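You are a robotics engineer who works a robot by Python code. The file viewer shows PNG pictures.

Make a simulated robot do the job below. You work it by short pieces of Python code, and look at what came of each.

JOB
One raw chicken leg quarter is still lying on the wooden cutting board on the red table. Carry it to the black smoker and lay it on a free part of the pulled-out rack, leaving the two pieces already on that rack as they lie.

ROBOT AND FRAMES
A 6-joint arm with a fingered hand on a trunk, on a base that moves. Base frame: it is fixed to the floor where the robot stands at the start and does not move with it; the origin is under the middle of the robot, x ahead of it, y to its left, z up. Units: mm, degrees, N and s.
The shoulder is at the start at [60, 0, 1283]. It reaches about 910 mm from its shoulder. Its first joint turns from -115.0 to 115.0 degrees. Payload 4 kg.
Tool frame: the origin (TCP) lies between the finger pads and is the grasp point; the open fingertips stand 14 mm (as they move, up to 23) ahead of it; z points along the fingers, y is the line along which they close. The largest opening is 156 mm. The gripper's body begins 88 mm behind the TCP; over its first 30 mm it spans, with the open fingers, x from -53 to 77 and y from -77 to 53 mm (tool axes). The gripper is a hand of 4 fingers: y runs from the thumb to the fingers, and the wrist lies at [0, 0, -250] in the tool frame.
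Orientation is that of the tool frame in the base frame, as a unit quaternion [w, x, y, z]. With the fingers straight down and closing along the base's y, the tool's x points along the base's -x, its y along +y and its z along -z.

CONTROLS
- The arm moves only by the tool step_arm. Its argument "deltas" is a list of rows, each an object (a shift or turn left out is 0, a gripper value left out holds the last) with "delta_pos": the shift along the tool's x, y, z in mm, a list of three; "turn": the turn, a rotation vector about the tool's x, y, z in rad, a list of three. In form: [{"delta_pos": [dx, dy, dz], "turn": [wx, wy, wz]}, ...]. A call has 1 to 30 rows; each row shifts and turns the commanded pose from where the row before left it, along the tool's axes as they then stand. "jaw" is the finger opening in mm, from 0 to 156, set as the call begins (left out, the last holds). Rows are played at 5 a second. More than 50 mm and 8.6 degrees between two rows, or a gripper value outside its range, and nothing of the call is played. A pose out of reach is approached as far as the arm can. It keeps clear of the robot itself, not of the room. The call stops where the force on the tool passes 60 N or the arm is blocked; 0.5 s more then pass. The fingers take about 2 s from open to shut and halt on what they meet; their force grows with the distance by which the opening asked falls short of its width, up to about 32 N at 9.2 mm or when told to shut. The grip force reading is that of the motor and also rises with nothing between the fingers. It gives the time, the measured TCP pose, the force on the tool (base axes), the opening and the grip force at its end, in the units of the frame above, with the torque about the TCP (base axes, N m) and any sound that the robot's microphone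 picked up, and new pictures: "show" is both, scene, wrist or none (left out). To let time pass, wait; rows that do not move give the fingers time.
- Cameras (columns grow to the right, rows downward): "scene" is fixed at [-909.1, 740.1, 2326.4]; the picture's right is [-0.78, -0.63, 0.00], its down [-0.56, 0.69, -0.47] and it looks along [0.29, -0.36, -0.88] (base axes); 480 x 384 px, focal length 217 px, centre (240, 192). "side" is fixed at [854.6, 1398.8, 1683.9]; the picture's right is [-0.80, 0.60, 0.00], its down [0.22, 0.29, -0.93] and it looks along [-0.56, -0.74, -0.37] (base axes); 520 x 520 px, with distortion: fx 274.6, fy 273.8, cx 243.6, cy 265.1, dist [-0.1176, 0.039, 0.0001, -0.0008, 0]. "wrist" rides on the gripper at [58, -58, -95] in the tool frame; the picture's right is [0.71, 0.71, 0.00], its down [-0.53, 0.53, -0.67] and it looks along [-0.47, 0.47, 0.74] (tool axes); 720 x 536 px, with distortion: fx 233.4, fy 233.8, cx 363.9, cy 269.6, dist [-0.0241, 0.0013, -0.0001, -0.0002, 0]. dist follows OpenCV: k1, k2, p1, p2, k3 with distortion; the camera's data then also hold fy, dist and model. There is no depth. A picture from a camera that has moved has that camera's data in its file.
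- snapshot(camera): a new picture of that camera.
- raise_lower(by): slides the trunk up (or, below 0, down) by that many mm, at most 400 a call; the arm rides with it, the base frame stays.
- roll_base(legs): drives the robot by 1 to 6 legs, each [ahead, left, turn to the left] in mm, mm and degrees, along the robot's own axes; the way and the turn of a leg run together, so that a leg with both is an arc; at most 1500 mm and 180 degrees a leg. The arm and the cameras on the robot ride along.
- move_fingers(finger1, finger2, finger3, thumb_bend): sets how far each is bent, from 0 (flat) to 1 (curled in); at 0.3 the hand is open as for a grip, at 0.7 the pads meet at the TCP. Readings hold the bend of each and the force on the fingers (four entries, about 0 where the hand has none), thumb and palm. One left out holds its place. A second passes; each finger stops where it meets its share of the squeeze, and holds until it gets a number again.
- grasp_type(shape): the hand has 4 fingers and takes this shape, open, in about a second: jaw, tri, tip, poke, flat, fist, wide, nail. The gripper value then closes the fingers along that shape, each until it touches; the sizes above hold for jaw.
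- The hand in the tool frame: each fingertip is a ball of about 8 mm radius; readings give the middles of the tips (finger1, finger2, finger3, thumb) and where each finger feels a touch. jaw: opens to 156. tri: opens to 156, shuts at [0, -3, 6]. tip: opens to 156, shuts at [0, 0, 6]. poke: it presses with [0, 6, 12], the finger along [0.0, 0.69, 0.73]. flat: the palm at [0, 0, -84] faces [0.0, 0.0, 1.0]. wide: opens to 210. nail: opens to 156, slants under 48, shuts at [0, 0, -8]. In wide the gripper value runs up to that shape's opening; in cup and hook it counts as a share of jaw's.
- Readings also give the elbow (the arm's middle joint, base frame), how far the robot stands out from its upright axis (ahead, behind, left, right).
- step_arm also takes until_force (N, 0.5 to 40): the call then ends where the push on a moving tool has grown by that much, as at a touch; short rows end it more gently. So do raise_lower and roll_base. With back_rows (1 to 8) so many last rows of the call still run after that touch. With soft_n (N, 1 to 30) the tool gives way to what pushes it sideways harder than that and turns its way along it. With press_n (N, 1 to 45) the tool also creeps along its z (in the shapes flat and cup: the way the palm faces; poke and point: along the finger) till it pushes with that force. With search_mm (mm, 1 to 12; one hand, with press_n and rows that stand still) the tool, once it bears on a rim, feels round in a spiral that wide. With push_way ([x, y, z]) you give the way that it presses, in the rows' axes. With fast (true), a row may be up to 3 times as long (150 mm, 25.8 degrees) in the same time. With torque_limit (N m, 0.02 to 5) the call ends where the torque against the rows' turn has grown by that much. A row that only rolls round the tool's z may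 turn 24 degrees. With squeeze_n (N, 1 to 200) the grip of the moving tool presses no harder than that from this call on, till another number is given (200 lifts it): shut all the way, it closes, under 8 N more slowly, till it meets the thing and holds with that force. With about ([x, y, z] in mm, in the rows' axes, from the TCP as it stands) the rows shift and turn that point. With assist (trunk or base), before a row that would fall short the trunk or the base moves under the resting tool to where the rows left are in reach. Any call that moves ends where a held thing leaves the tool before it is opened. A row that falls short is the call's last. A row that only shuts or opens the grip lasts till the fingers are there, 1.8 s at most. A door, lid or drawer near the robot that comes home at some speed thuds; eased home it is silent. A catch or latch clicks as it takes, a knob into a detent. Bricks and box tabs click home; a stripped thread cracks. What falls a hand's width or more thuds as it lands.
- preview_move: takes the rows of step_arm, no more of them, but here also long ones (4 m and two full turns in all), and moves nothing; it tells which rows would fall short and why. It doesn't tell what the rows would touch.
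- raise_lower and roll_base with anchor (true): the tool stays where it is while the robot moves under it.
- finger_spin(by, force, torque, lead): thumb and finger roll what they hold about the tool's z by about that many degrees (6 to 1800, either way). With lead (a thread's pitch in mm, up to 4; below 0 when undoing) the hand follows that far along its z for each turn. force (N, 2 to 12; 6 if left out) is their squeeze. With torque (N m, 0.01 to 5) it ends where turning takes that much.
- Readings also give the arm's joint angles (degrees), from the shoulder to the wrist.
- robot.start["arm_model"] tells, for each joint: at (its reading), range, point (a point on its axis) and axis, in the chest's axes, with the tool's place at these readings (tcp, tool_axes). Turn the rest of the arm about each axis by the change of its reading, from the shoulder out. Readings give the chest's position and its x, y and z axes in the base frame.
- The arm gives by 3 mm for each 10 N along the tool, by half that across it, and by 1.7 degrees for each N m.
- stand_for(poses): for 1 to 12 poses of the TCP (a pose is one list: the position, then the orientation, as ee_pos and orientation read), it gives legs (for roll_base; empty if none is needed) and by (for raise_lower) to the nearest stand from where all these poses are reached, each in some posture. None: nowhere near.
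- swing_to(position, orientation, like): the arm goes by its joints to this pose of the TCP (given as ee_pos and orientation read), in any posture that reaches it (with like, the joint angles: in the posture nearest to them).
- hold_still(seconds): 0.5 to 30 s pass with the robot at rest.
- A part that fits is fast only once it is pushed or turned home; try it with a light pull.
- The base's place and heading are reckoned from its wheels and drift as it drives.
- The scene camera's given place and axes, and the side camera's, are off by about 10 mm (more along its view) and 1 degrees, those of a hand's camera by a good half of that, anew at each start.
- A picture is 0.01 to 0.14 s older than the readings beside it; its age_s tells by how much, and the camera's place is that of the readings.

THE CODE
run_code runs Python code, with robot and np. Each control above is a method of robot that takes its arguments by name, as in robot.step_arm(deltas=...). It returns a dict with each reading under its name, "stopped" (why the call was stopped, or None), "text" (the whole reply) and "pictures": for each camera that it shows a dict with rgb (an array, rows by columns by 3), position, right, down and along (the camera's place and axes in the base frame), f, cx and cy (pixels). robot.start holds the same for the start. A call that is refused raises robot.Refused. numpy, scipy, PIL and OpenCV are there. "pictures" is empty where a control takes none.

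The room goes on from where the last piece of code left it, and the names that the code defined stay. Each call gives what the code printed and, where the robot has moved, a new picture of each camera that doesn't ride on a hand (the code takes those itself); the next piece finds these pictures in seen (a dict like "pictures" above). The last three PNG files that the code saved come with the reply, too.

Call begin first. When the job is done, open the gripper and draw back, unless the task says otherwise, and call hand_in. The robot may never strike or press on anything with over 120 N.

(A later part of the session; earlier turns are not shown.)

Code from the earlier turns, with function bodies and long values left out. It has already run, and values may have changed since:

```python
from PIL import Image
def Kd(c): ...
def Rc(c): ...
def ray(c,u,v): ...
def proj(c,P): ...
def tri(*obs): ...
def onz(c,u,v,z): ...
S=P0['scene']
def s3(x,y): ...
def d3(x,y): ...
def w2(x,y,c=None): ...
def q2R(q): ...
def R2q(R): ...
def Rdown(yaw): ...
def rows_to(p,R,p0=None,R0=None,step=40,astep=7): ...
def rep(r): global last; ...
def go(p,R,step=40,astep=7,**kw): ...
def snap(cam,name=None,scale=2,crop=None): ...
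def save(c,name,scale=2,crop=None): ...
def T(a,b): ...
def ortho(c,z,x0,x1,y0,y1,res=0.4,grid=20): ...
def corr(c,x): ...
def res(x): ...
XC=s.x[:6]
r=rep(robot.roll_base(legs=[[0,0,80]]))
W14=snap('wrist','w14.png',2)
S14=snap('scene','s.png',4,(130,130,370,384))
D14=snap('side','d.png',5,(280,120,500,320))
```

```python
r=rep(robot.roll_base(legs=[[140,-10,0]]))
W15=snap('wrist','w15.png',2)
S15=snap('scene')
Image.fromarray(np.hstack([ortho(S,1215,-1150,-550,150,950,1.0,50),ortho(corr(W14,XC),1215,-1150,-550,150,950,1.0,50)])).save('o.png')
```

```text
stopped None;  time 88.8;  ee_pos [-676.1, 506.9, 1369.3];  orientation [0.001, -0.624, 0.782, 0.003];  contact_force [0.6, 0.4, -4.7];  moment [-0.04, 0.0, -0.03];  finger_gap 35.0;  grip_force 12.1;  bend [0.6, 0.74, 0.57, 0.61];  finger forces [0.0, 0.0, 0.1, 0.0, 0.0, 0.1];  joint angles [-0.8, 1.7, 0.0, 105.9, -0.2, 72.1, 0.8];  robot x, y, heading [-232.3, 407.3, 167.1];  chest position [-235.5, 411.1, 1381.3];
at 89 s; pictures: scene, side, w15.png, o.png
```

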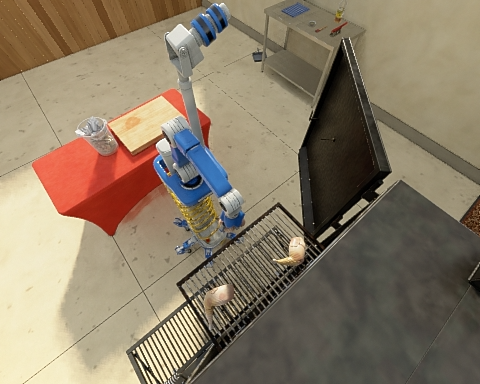

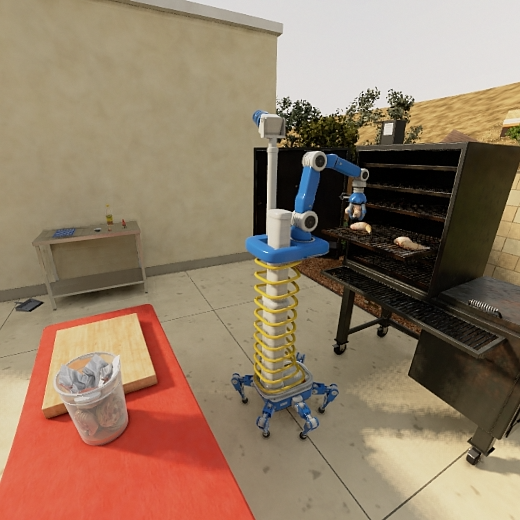

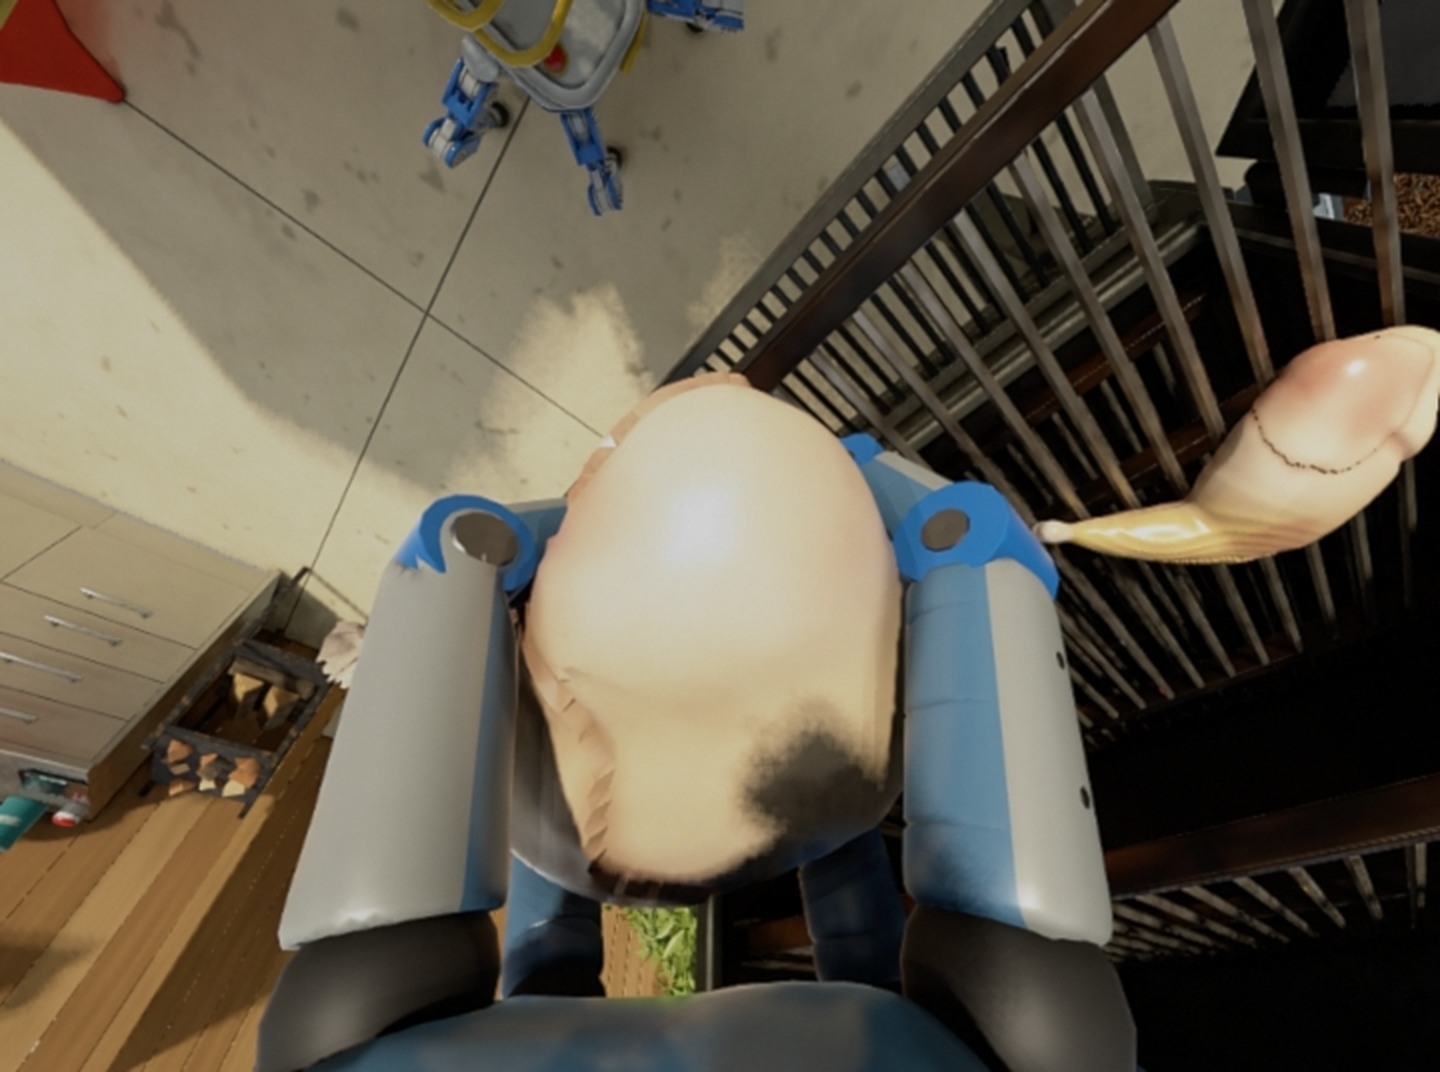

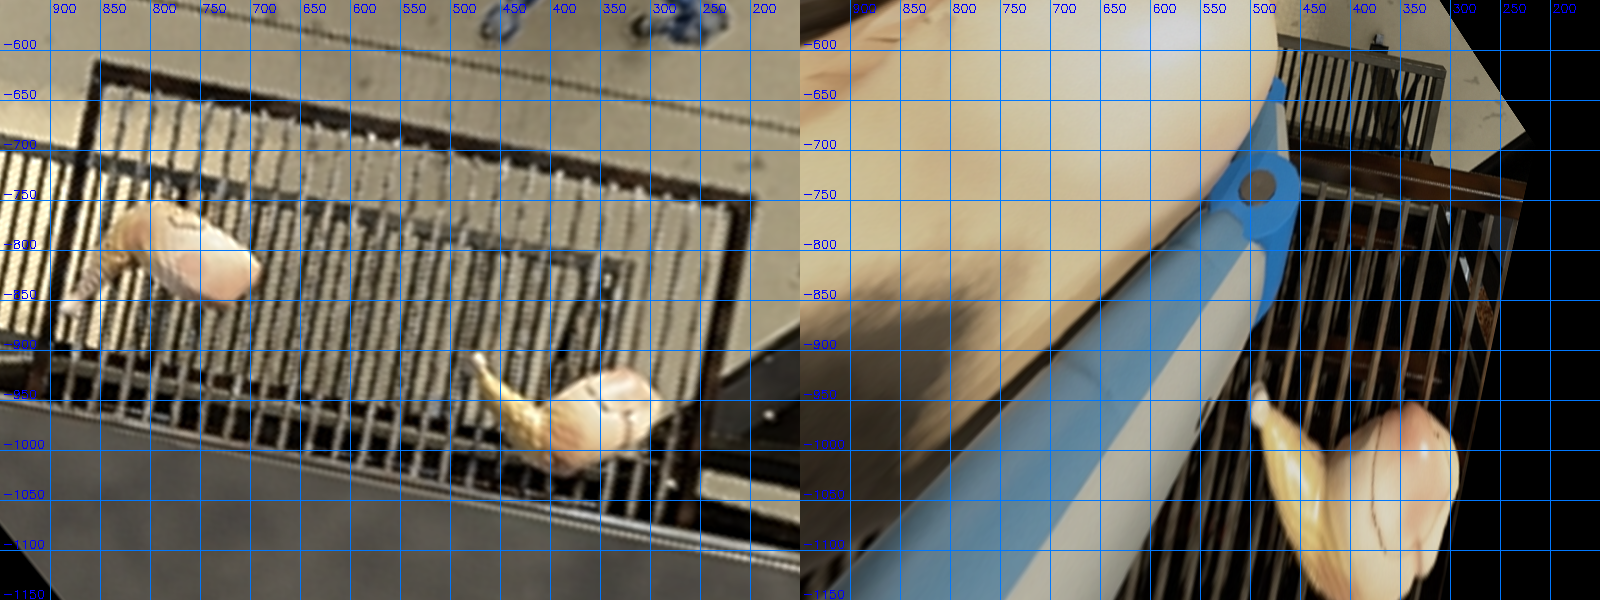

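```python
C=lambda c:corr(c,XC)
print('boneA',tri((C(W14),1108/2,626/2),(C(W15),1050/2,531/2)), tri((S14,130+578/4,130+520/4),(D14,280+448/5,120+563/5)))
Rh=Rdown(-90+168.4)
r=go([-815,555,1340],Rh,step=20)
W16=snap('wrist','w16.png',2)
S16=snap('scene','s.png',4,(130,130,370,384))
D16=snap('side','d.png',5,(280,120,500,320))
```

```text
boneA (array([-917.1,  484.6, 1234.8]), [0.4, 0.4]) (array([-917.2,  483.4, 1222. ]), [10.5, 10.5])
  stopped None;  time 91.1;  ee_pos [-812.9, 554.8, 1341.6];  orientation [-0.001, -0.63, 0.776, -0.001];  contact_force [-0.3, -0.1, -4.7];  moment [0.02, 0.01, -0.04];  finger_gap 35.0;  grip_force 11.9;  bend [0.6, 0.74, 0.57, 0.61];  finger forces [0.1, 0.1, 0.0, 0.0, 0.0, 0.0];  joint angles [1.4, 30.1, 0.0, 72.5, 0.2, 77.3, -2.4];  robot x, y, heading [-232.4, 407.4, 167.1];  chest position [-235.7, 408.7, 1381.8];
at 91 s; pictures: scene, side, w16.png, s.png, d.png
```

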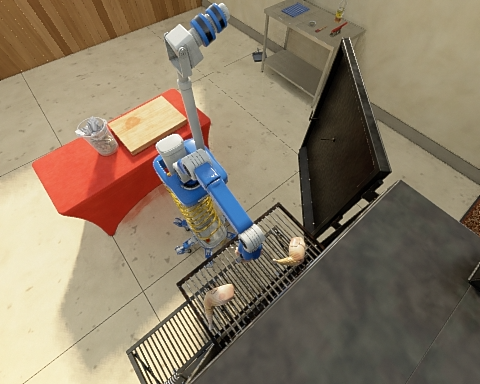

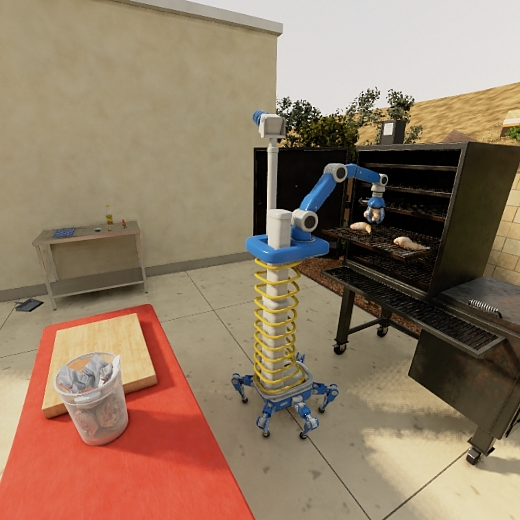

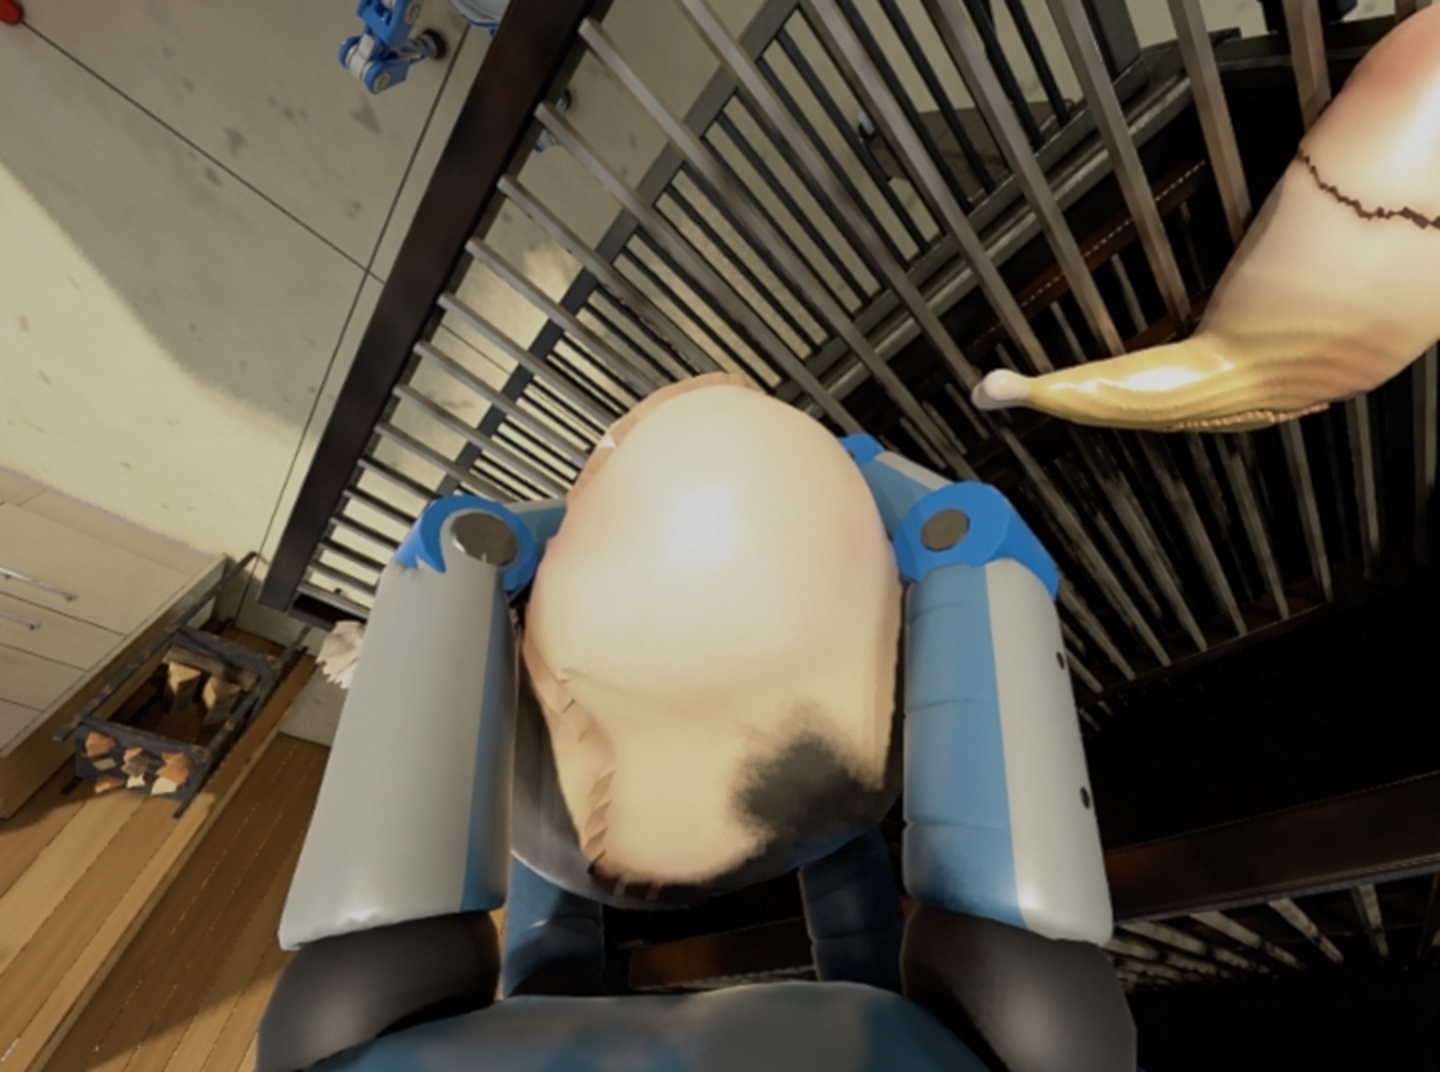

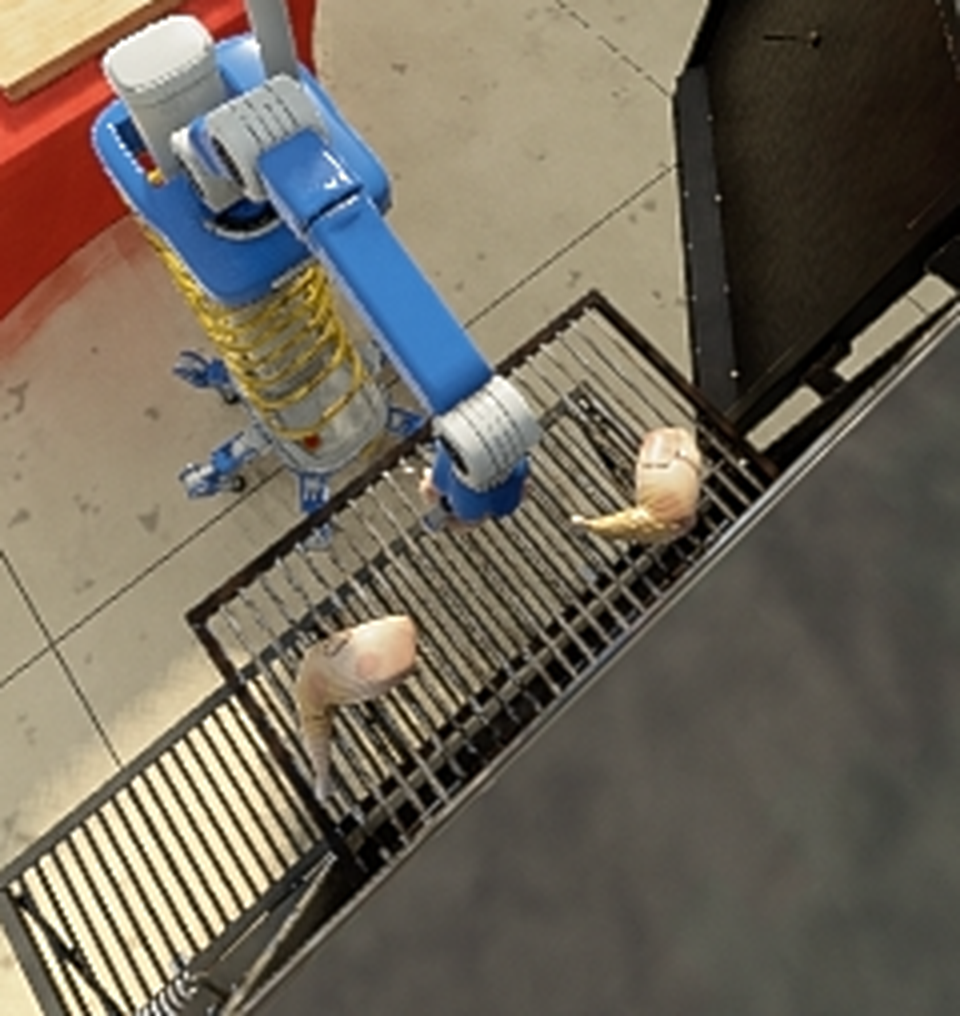

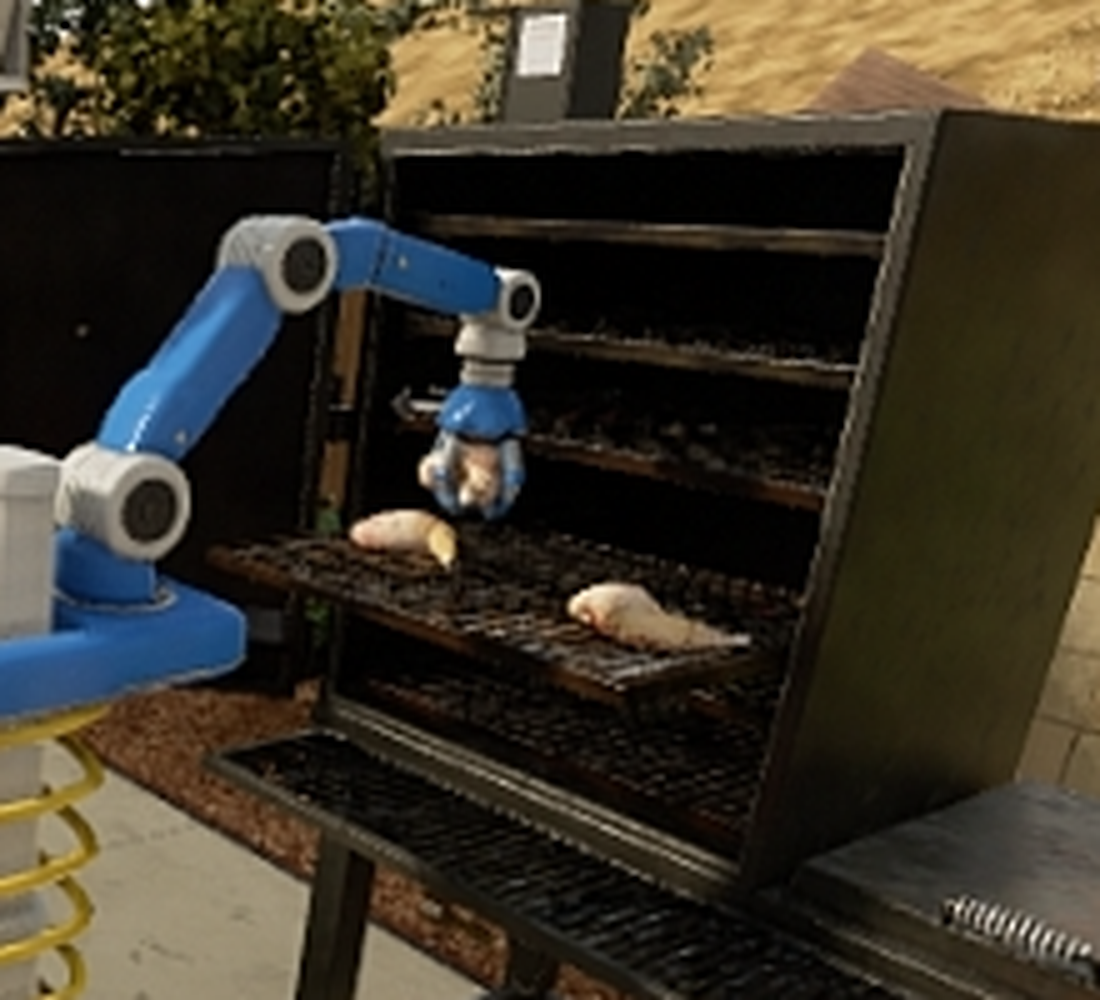

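```python
print('boneA',tri((C(W15),1050/2,531/2),(C(W16),1000/2,388/2)))
r=go([-815,560,1280],Rh,step=15,until_force=4)
W17=snap('wrist','w17.png',2)
Image.fromarray(np.hstack([ortho(C(c),1210,-1000,-600,350,800,0.8,50) for c in (W15,W16,W17)])).save('o.png')
```

```text
boneA (array([-923.2,  485. , 1230.3]), [0.4, 0.4])
  stopped None;  time 94.8;  ee_pos [-818.4, 559.2, 1279.1];  orientation [-0.002, -0.633, 0.774, 0.0];  contact_force [-0.6, 0.1, -3.7];  moment [0.02, 0.02, -0.02];  finger_gap 35.0;  grip_force 12.0;  bend [0.6, 0.74, 0.57, 0.61];  finger forces [0.0, 0.0, 0.0, 0.1, 0.1, 0.1];  joint angles [1.7, 33.5, 0.0, 77.4, 0.2, 69.0, -3.2];  robot x, y, heading [-232.5, 407.4, 167.1];  chest position [-236.2, 409.0, 1381.8];
at 95 s; pictures: scene, side, w17.png, o.png
```

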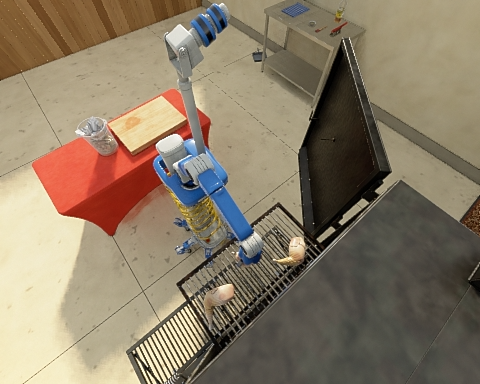

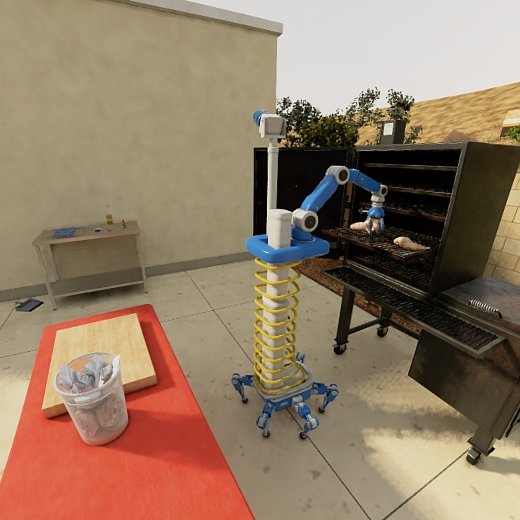

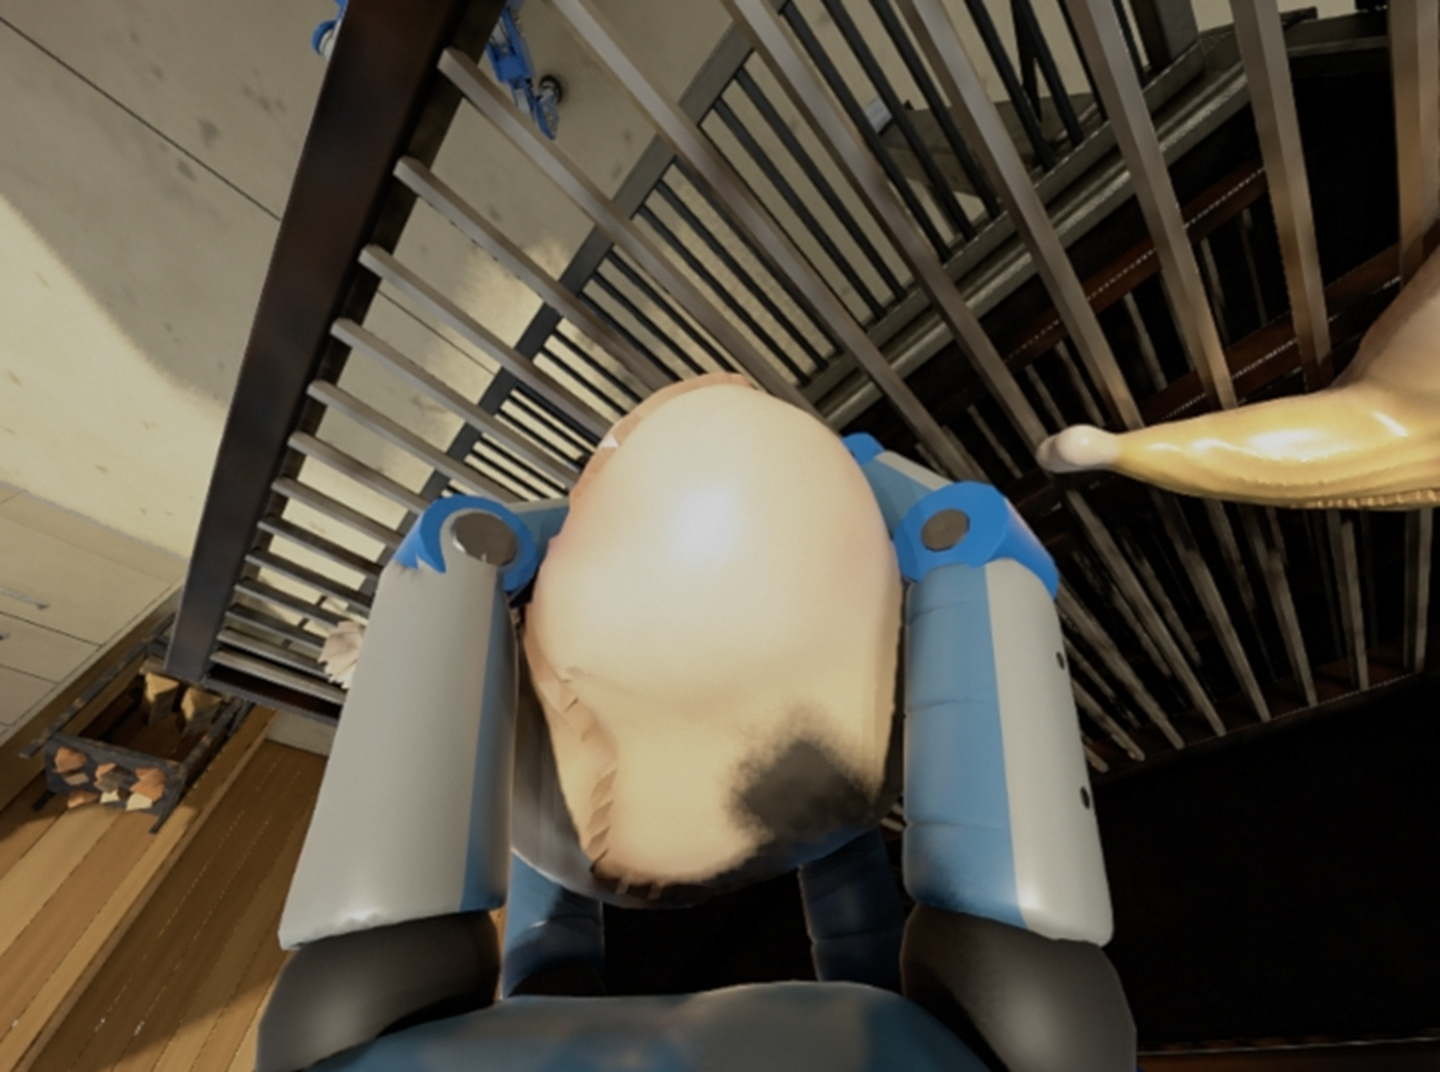

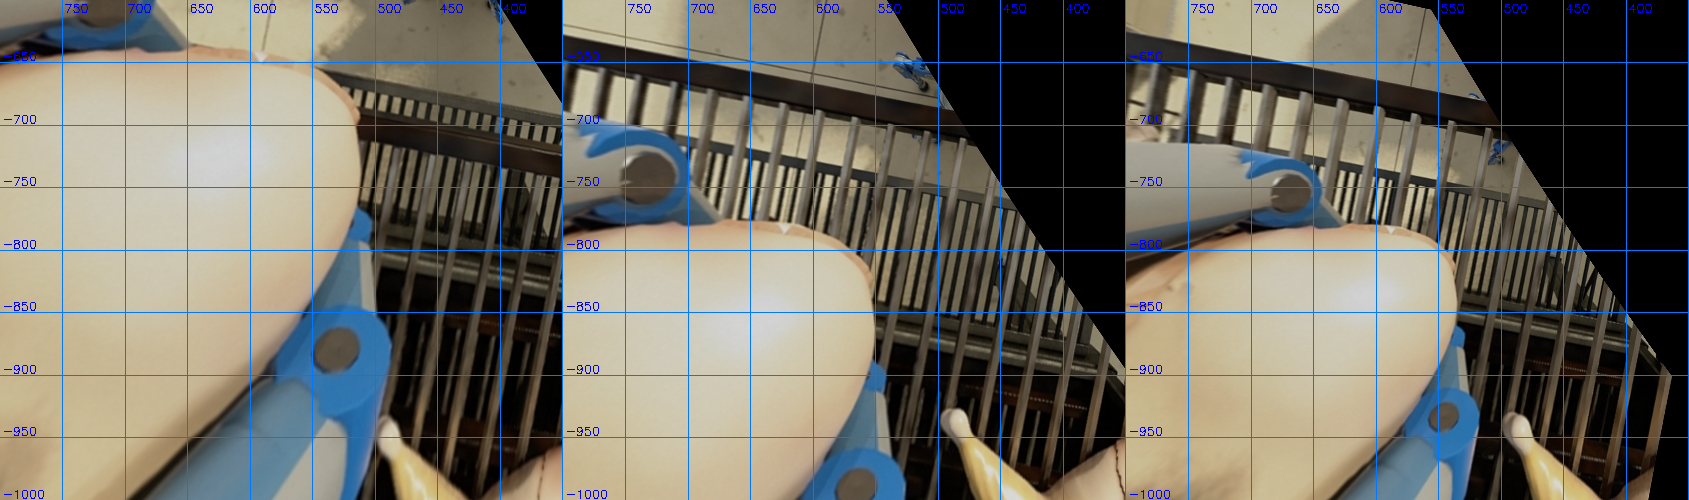

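```python
print(tri((C(W16),260/2,601/2),(C(W17),166/2,670/2)), tri((C(W16),541/2,109/2),(C(W17),445/2,56/2)),tri((C(W16),503/2,181/2),(C(W17),400/2,165/2)))
r=go([-818,559,1245],Rh,step=6,until_force=3)
if not r['stopped']:
    r=rep(robot.step_arm(deltas=[{'delta_pos':[0,0,1.5]}]*24,until_force=2.5))
print(r['text'])
W18=snap('wrist','w18.png',2)
D18=snap('side','d.png',8,(320,180,450,280))
```

```text
(array([-624.2,  858. , 1227.5]), [0.7, 0.7]) (array([-712.1,  505.9, 1232.3]), [0.2, 0.2]) (array([-706.8,  531.9, 1231.5]), [0.1, 0.1])
  stopped None;  time 96.5;  ee_pos [-817.7, 560.7, 1244.2];  orientation [0.003, -0.634, 0.774, 0.0];  contact_force [-0.1, -0.9, -3.6];  moment [0.01, 0.01, -0.04];  finger_gap 35.0;  grip_force 11.9;  bend [0.6, 0.74, 0.57, 0.61];  finger forces [0.0, 0.1, 0.0, 0.0, 0.0, 0.1];  joint angles [1.6, 35.7, 0.0, 79.7, -0.3, 64.7, -3.0];  robot x, y, heading [-232.5, 407.4, 167.1];  chest position [-236.2, 409.2, 1381.8];
  stopped stopped in row 9: the force on the tool changed by as much as was asked; the commanded pose now lies on the row's line, as far along as the tool got;  time 98.8;  ee_pos [-818.3, 558.3, 1232.8];  orientation [0.003, -0.634, 0.774, 0.0];  contact_force [-0.4, 1.6, -2.4];  moment [-0.01, 0.04, 0.01];  finger_gap 34.8;  grip_force 12.0;  bend [0.6, 0.74, 0.57, 0.61];  finger forces [0.7, 0.1, 0.2, 0.1, 0.0, 0.0];  joint angles [1.6, 36.4, 0.0, 80.5, -0.3, 63.3, -2.9];  robot x, y, heading [-232.5, 407.4, 167.1];  chest position [-236.1, 409.0, 1381.8];
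time: 98.8
ee_pos: [-818.3, 558.3, 1232.8]
orientation: [0.003, -0.634, 0.774, 0.0]
contact_force: [-0.4, 1.6, -2.4]
moment: [-0.01, 0.04, 0.01]
finger_gap: 34.8
grip_force: 12.0
shape: jaw
bend: [0.6, 0.74, 0.57, 0.61]
finger forces: [0.7, 0.1, 0.2, 0.1, 0.0, 0.0]
fingertips: [[28.9, 0.1, 3.6], [-0.9, -1.6, 1.3], [-35.2, -2.0, 3.6], [-0.8, -20.9, 2.8]]
touch: [[26.9, -1.2, 14.1], -, -, -]
joint angles: [1.6, 36.4, 0.0, 80.5, -0.3, 63.3, -2.9]
elbow: [-501.9, 474.6, 1609.0]
joints allow a turn about the tool's z of: [170.0, -170.0]
trunk travel left (down, up): [-937.0, 53.0]
robot x, y, heading: [-232.5, 407.4, 167.1]
stands out: [655.0, 322.0, 392.0, 372.0]
chest position: [-236.1, 409.0, 1381.8]
chest axes: [[-0.9748, 0.2231, -0.0004], [-0.2231, -0.9748, 0.0], [-0.0004, 0.0001, 1.0]]
stopped in row 9: the force on the tool changed by as much as was asked; the commanded pose now lies on the row's line, as far along as the tool got
at 99 s; pictures: scene, side, w18.png, d.png
```

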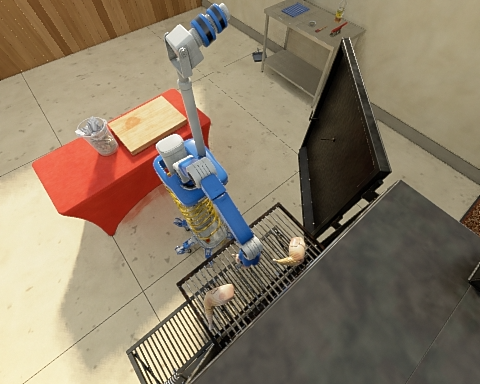

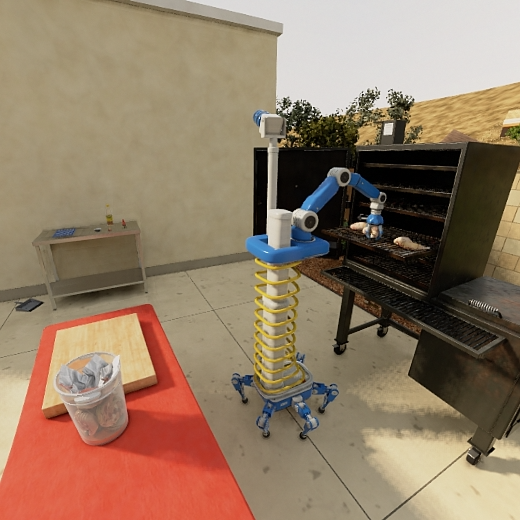

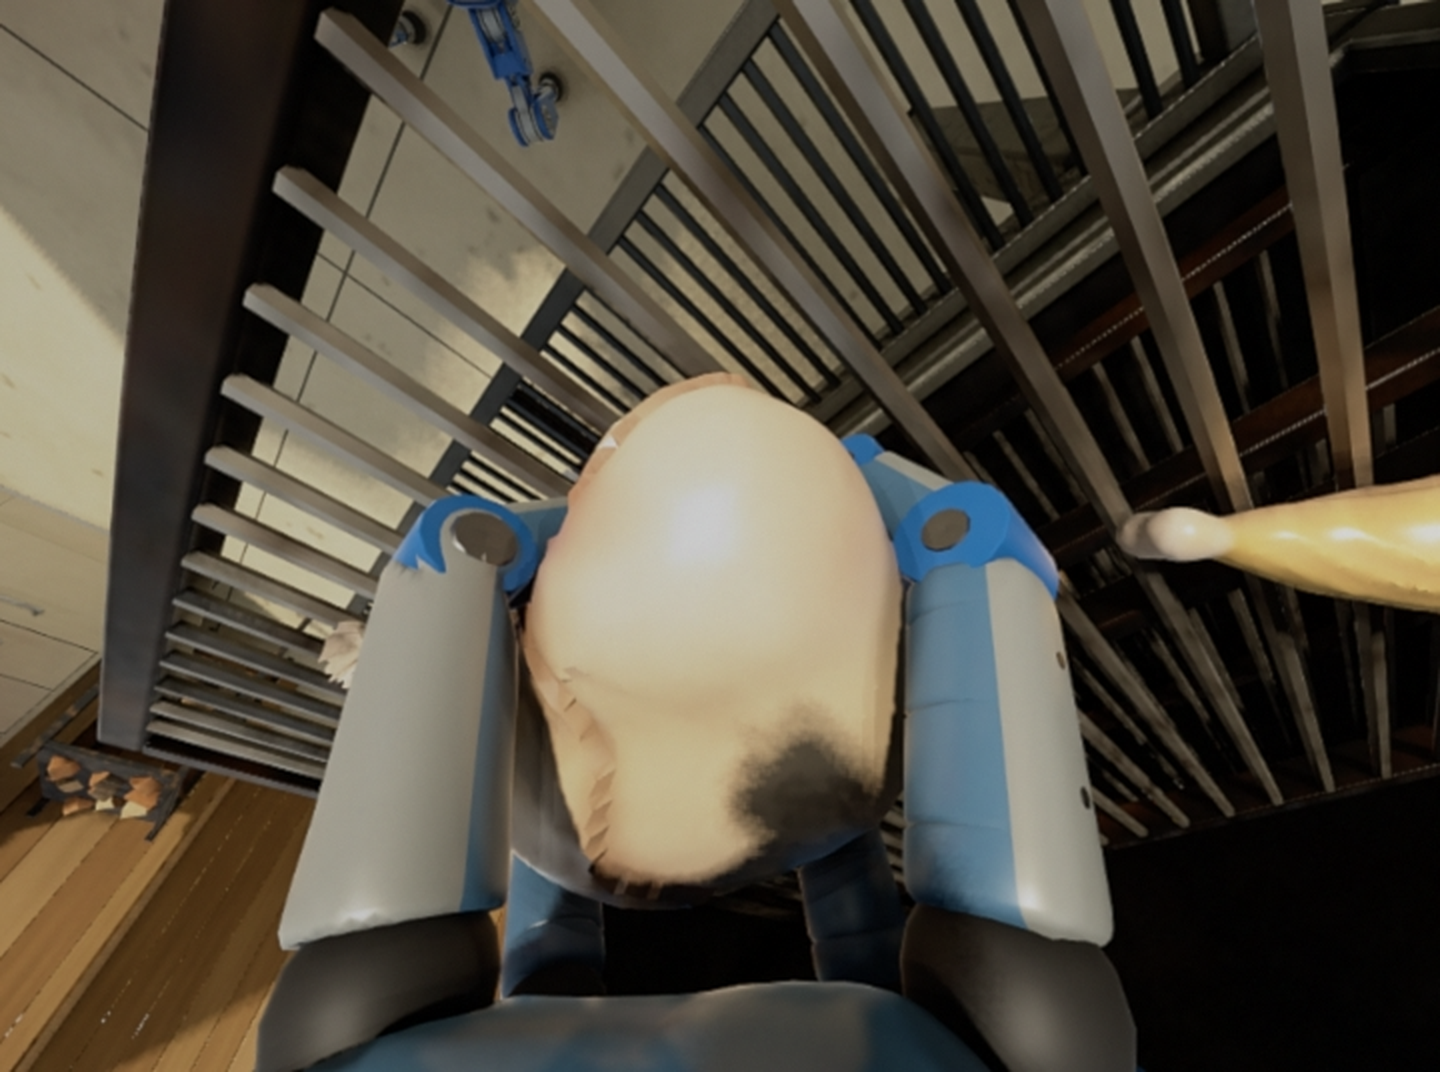

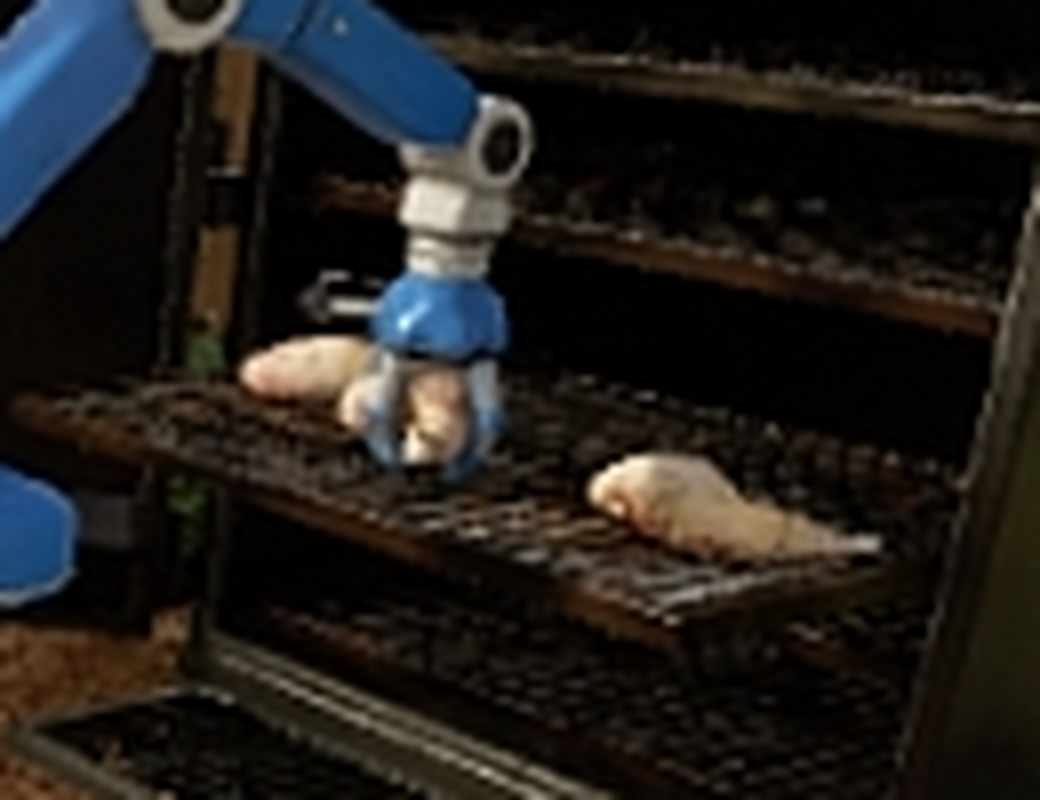

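```python
r=rep(robot.step_arm(deltas=[{'delta_pos':[0,0,-2.5]}]*2))
for j in (45,60,75,90):
    r=rep(robot.step_arm(deltas=[{}]*4,jaw=j));print('   ',r['fingertips'],r.get('mean force'),r.get('touch'))
    if r['stopped']: break
W19=snap('wrist','w19.png',2)
D19=snap('side','d.png',8,(320,180,450,280))
```

```text
stopped None;  time 99.8;  ee_pos [-817.6, 558.5, 1237.6];  orientation [0.003, -0.634, 0.774, 0.0];  contact_force [-0.7, -0.5, -4.2];  moment [0.01, 0.06, 0.0];  finger_gap 35.0;  grip_force 11.8;  bend [0.6, 0.74, 0.57, 0.61];  finger forces [0.0, 0.0, 0.0, 0.0, 0.1, 0.1];  joint angles [1.5, 36.0, 0.0, 80.4, -0.3, 63.8, -2.9];  robot x, y, heading [-232.5, 407.4, 167.1];  chest position [-236.1, 409.0, 1381.8];
  stopped None;  time 102.3;  ee_pos [-817.1, 559.9, 1236.9];  orientation [0.003, -0.634, 0.774, 0.001];  contact_force [0.1, -0.8, -0.4];  moment [0.01, 0.02, 0.0];  finger_gap 46.5;  grip_force 8.1;  bend [0.56, 0.68, 0.56, 0.59];  finger forces [0.0, 0.0, 0.0, 0.1, 0.1, 0.0];  joint angles [1.6, 36.1, 0.0, 80.3, -0.3, 63.8, -3.0];  robot x, y, heading [-232.5, 407.4, 167.1];  chest position [-235.9, 409.0, 1381.8];
    [[35.1, 0.9, 4.7], [-0.1, 15.3, 1.3], [-36.3, -1.2, 5.5], [-0.2, -26.6, 4.0]] [0.07, 0.04, -1.05] None
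  stopped None;  time 104.1;  ee_pos [-817.2, 559.9, 1236.8];  orientation [0.003, -0.634, 0.774, 0.001];  contact_force [-0.3, -0.2, -0.2];  moment [0.0, -0.03, 0.0];  finger_gap 58.2;  grip_force 2.2;  bend [0.52, 0.6, 0.52, 0.56];  finger forces [0.0, 0.0, 0.1, 0.0, 0.1, 0.0];  joint angles [1.6, 36.1, 0.0, 80.3, -0.3, 63.8, -3.0];  robot x, y, heading [-232.5, 407.4, 167.1];  chest position [-236.0, 409.1, 1381.8];
    [[44.5, 0.6, 6.2], [0.7, 28.0, 4.9], [-42.8, 0.7, 6.9], [0.3, -33.7, 5.2]] [-0.16, -0.13, -1.53] None
  stopped None;  time 106.0;  ee_pos [-817.1, 559.9, 1236.8];  orientation [0.003, -0.634, 0.774, 0.0];  contact_force [0.5, 0.3, 0.4];  moment [0.0, -0.07, -0.01];  finger_gap 68.7;  grip_force 1.1;  bend [0.49, 0.56, 0.48, 0.54];  finger forces [0.0, 0.0, 0.0, 0.0, 0.0, 0.1];  joint angles [1.6, 36.1, 0.0, 80.3, -0.3, 63.8, -3.0];  robot x, y, heading [-232.5, 407.4, 167.1];  chest position [-236.0, 409.0, 1381.8];
    [[50.1, 0.5, 6.5], [0.3, 34.8, 6.2], [-49.9, 0.3, 6.6], [-0.2, -39.8, 5.8]] [0.05, 0.2, -1.67] None
  stopped None;  time 108.0;  ee_pos [-817.1, 559.9, 1236.9];  orientation [0.003, -0.634, 0.774, 0.001];  contact_force [-0.5, -0.9, -4.9];  moment [0.02, -0.02, 0.03];  finger_gap 93.9;  grip_force 0.0;  bend [0.45, 0.46, 0.45, 0.47];  finger forces [0.0, 0.1, 0.0, 0.0, 0.1, 0.0];  joint angles [1.6, 36.1, 0.0, 80.2, -0.3, 63.9, -3.0];  robot x, y, heading [-232.5, 407.4, 167.1];  chest position [-235.9, 409.0, 1381.8];
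    [[55.6, -0.4, 5.9], [-0.4, 55.0, 5.6], [-56.8, -0.2, 6.7], [-0.2, -52.8, 6.4]] [0.08, -0.05, -3.91] None
at 108 s; pictures: scene, side, w19.png, d.png
```

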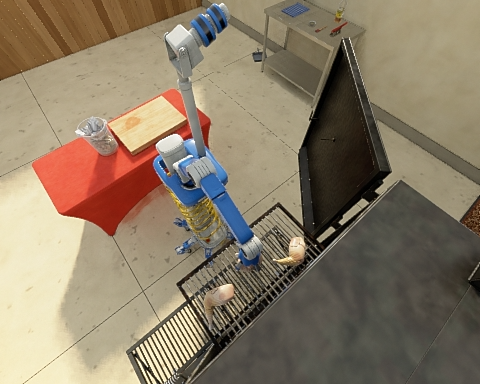

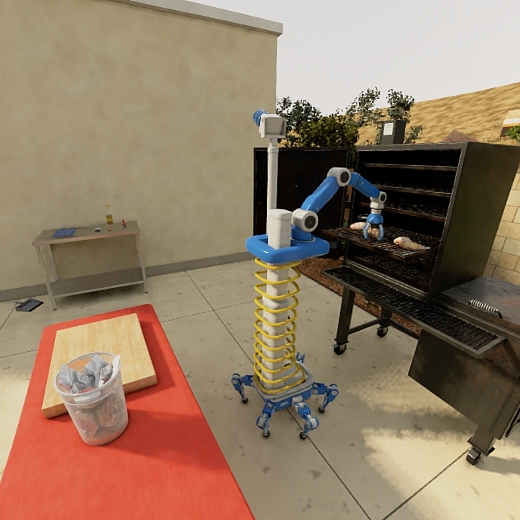

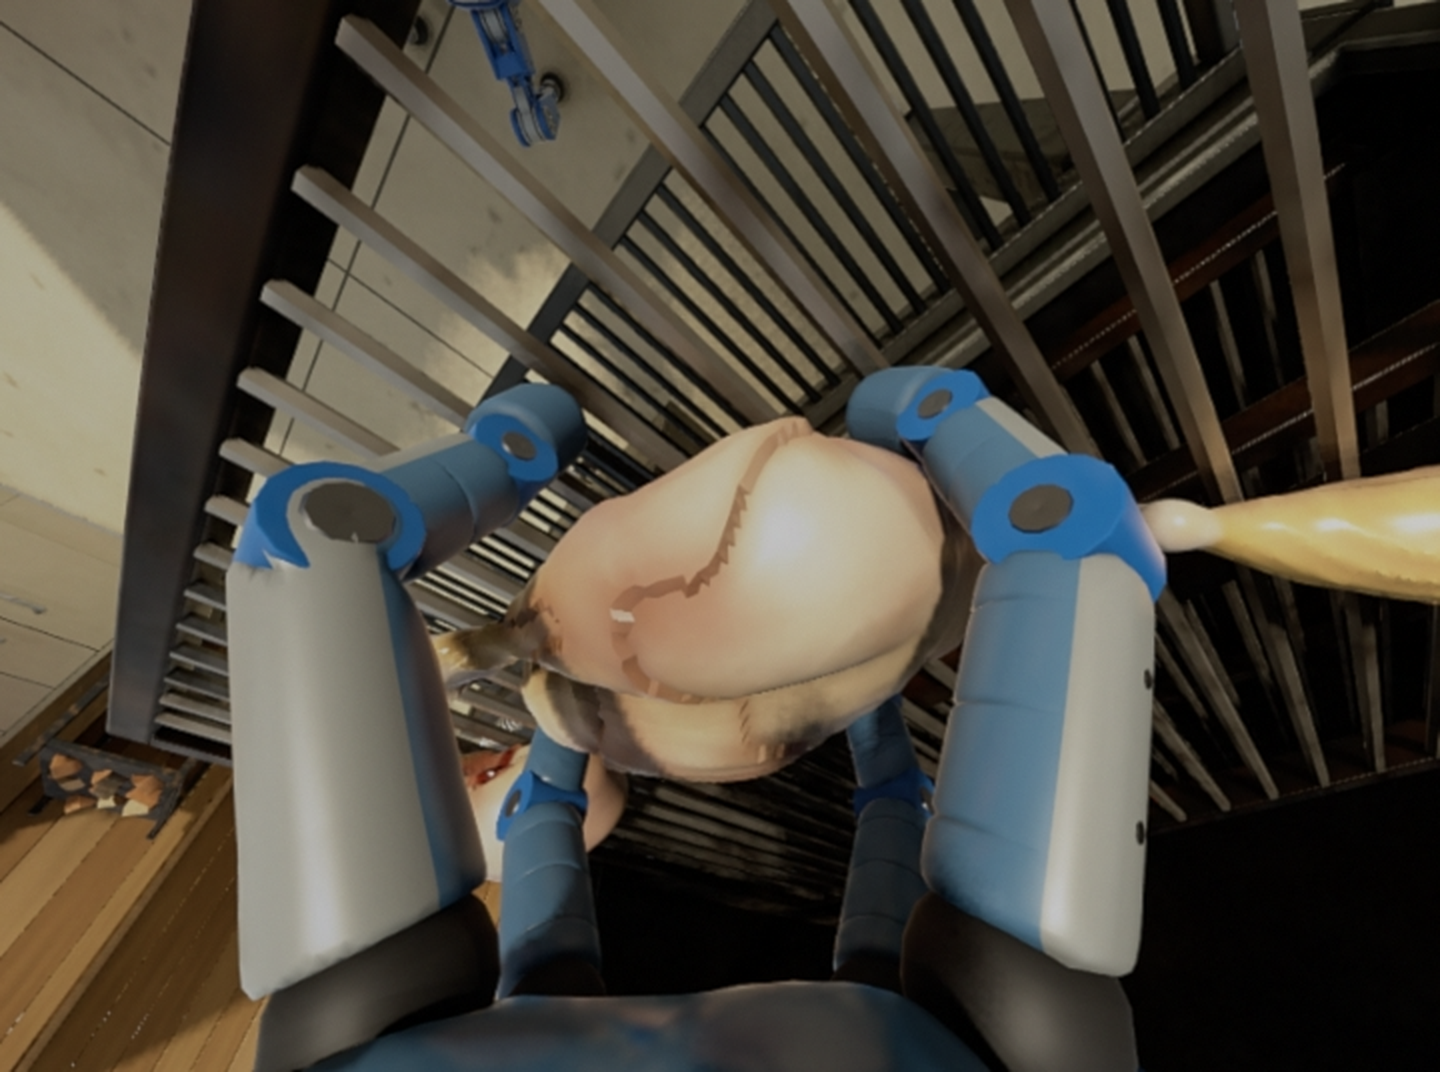

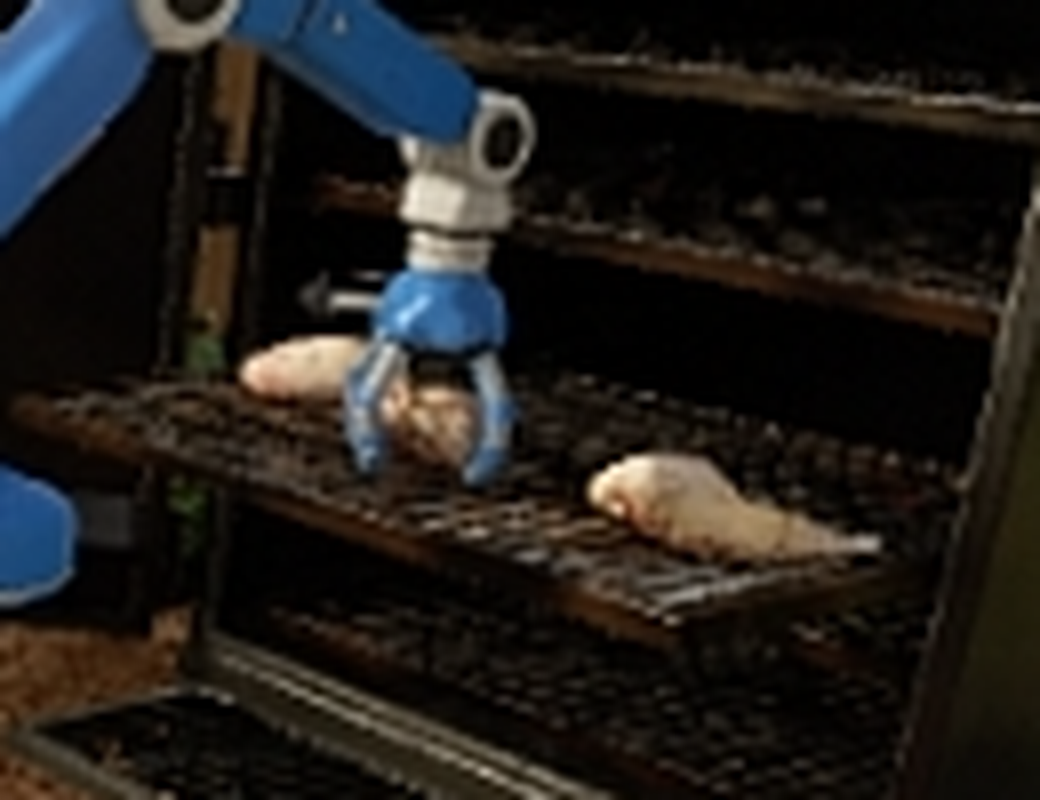

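```python
for j in (102,114,126,140,156):
    r=rep(robot.step_arm(deltas=[{}]*4,jaw=j));print('   ',r['fingertips'],r.get('mean force'),r.get('touch'))
    if r['stopped']: break
W20=snap('wrist','w20.png',2)
D20=snap('side','d.png',8,(320,180,450,280))
S20=snap('scene','s.png',6,(170,190,330,350))
```

```text
stopped None;  time 110.2;  ee_pos [-817.1, 559.4, 1237.0];  orientation [0.003, -0.634, 0.774, 0.0];  contact_force [-0.5, 0.5, -3.3];  moment [0.02, -0.04, 0.03];  finger_gap 102.6;  grip_force 0.0;  bend [0.44, 0.44, 0.44, 0.44];  finger forces [0.0, 0.0, 0.1, 0.0, 0.0, 0.0];  joint angles [1.6, 36.2, 0.0, 80.2, -0.3, 63.7, -3.0];  robot x, y, heading [-232.5, 407.4, 167.1];  chest position [-235.8, 409.0, 1381.8];
    [[59.6, -0.3, 6.6], [0.5, 59.2, 6.1], [-59.0, -0.3, 7.0], [-0.5, -59.1, 6.5]] [0.26, -0.09, -3.49] None
  stopped None;  time 111.6;  ee_pos [-817.0, 559.3, 1236.8];  orientation [0.003, -0.634, 0.774, 0.001];  contact_force [-0.3, -0.4, -4.1];  moment [0.02, 0.05, -0.01];  finger_gap 114.9;  grip_force 0.0;  bend [0.4, 0.41, 0.4, 0.41];  finger forces [0.0, 0.0, 0.0, 0.0, 0.0, 0.1];  joint angles [1.6, 36.2, 0.0, 80.3, -0.3, 63.7, -3.0];  robot x, y, heading [-232.5, 407.4, 167.1];  chest position [-235.9, 409.0, 1381.8];
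    [[66.2, 0.4, 6.2], [0.0, 65.0, 5.9], [-66.0, 0.4, 6.9], [0.3, -64.4, 5.3]] [0.25, -0.02, -3.24] None
  stopped None;  time 113.5;  ee_pos [-817.8, 558.8, 1237.6];  orientation [0.003, -0.634, 0.774, 0.001];  contact_force [0.5, 0.0, -0.6];  moment [0.03, -0.03, -0.05];  finger_gap 126.3;  grip_force 0.0;  bend [0.38, 0.38, 0.38, 0.38];  finger forces [0.0, 0.0, 0.0, 0.0, 0.0, 0.0];  joint angles [1.6, 36.2, 0.0, 80.2, -0.3, 63.7, -2.9];  robot x, y, heading [-232.5, 407.4, 167.1];  chest position [-235.8, 408.9, 1381.8];
    [[70.5, -1.1, 6.2], [-0.3, 70.6, 7.4], [-70.6, 0.2, 5.9], [0.0, -70.3, 5.7]] [0.0, -0.31, -1.17] None
  stopped None;  time 114.9;  ee_pos [-817.6, 558.8, 1237.7];  orientation [0.003, -0.634, 0.774, 0.0];  contact_force [0.2, 0.1, -0.1];  moment [0.01, 0.02, -0.02];  finger_gap 140.1;  grip_force 0.1;  bend [0.34, 0.34, 0.34, 0.34];  finger forces [0.0, 0.1, 0.0, 0.0, 0.0, 0.0];  joint angles [1.6, 36.2, 0.0, 80.2, -0.3, 63.7, -3.0];  robot x, y, heading [-232.5, 407.4, 167.1];  chest position [-235.6, 408.9, 1381.8];
    [[78.1, -0.2, 6.5], [0.6, 77.3, 6.9], [-77.6, -0.4, 6.4], [-0.9, -77.8, 5.9]] [-0.04, -0.08, -0.12] None
  stopped None;  time 116.3;  ee_pos [-817.6, 558.8, 1237.7];  orientation [0.003, -0.634, 0.774, 0.0];  contact_force [-0.6, 0.2, 0.1];  moment [0.04, -0.02, 0.01];  finger_gap 155.9;  grip_force 0.1;  bend [0.29, 0.3, 0.3, 0.3];  finger forces [0.1, 0.0, 0.0, 0.0, 0.1, 0.1];  joint angles [1.6, 36.2, 0.0, 80.2, -0.3, 63.7, -3.0];  robot x, y, heading [-232.5, 407.4, 167.1];  chest position [-235.6, 408.9, 1381.8];
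    [[86.6, 0.5, 6.4], [-0.3, 85.7, 6.6], [-85.4, -0.2, 6.6], [-0.4, -85.5, 7.4]] [0.06, -0.17, -0.03] None
at 116 s; pictures: scene, side, w20.png, d.png, s.png
```

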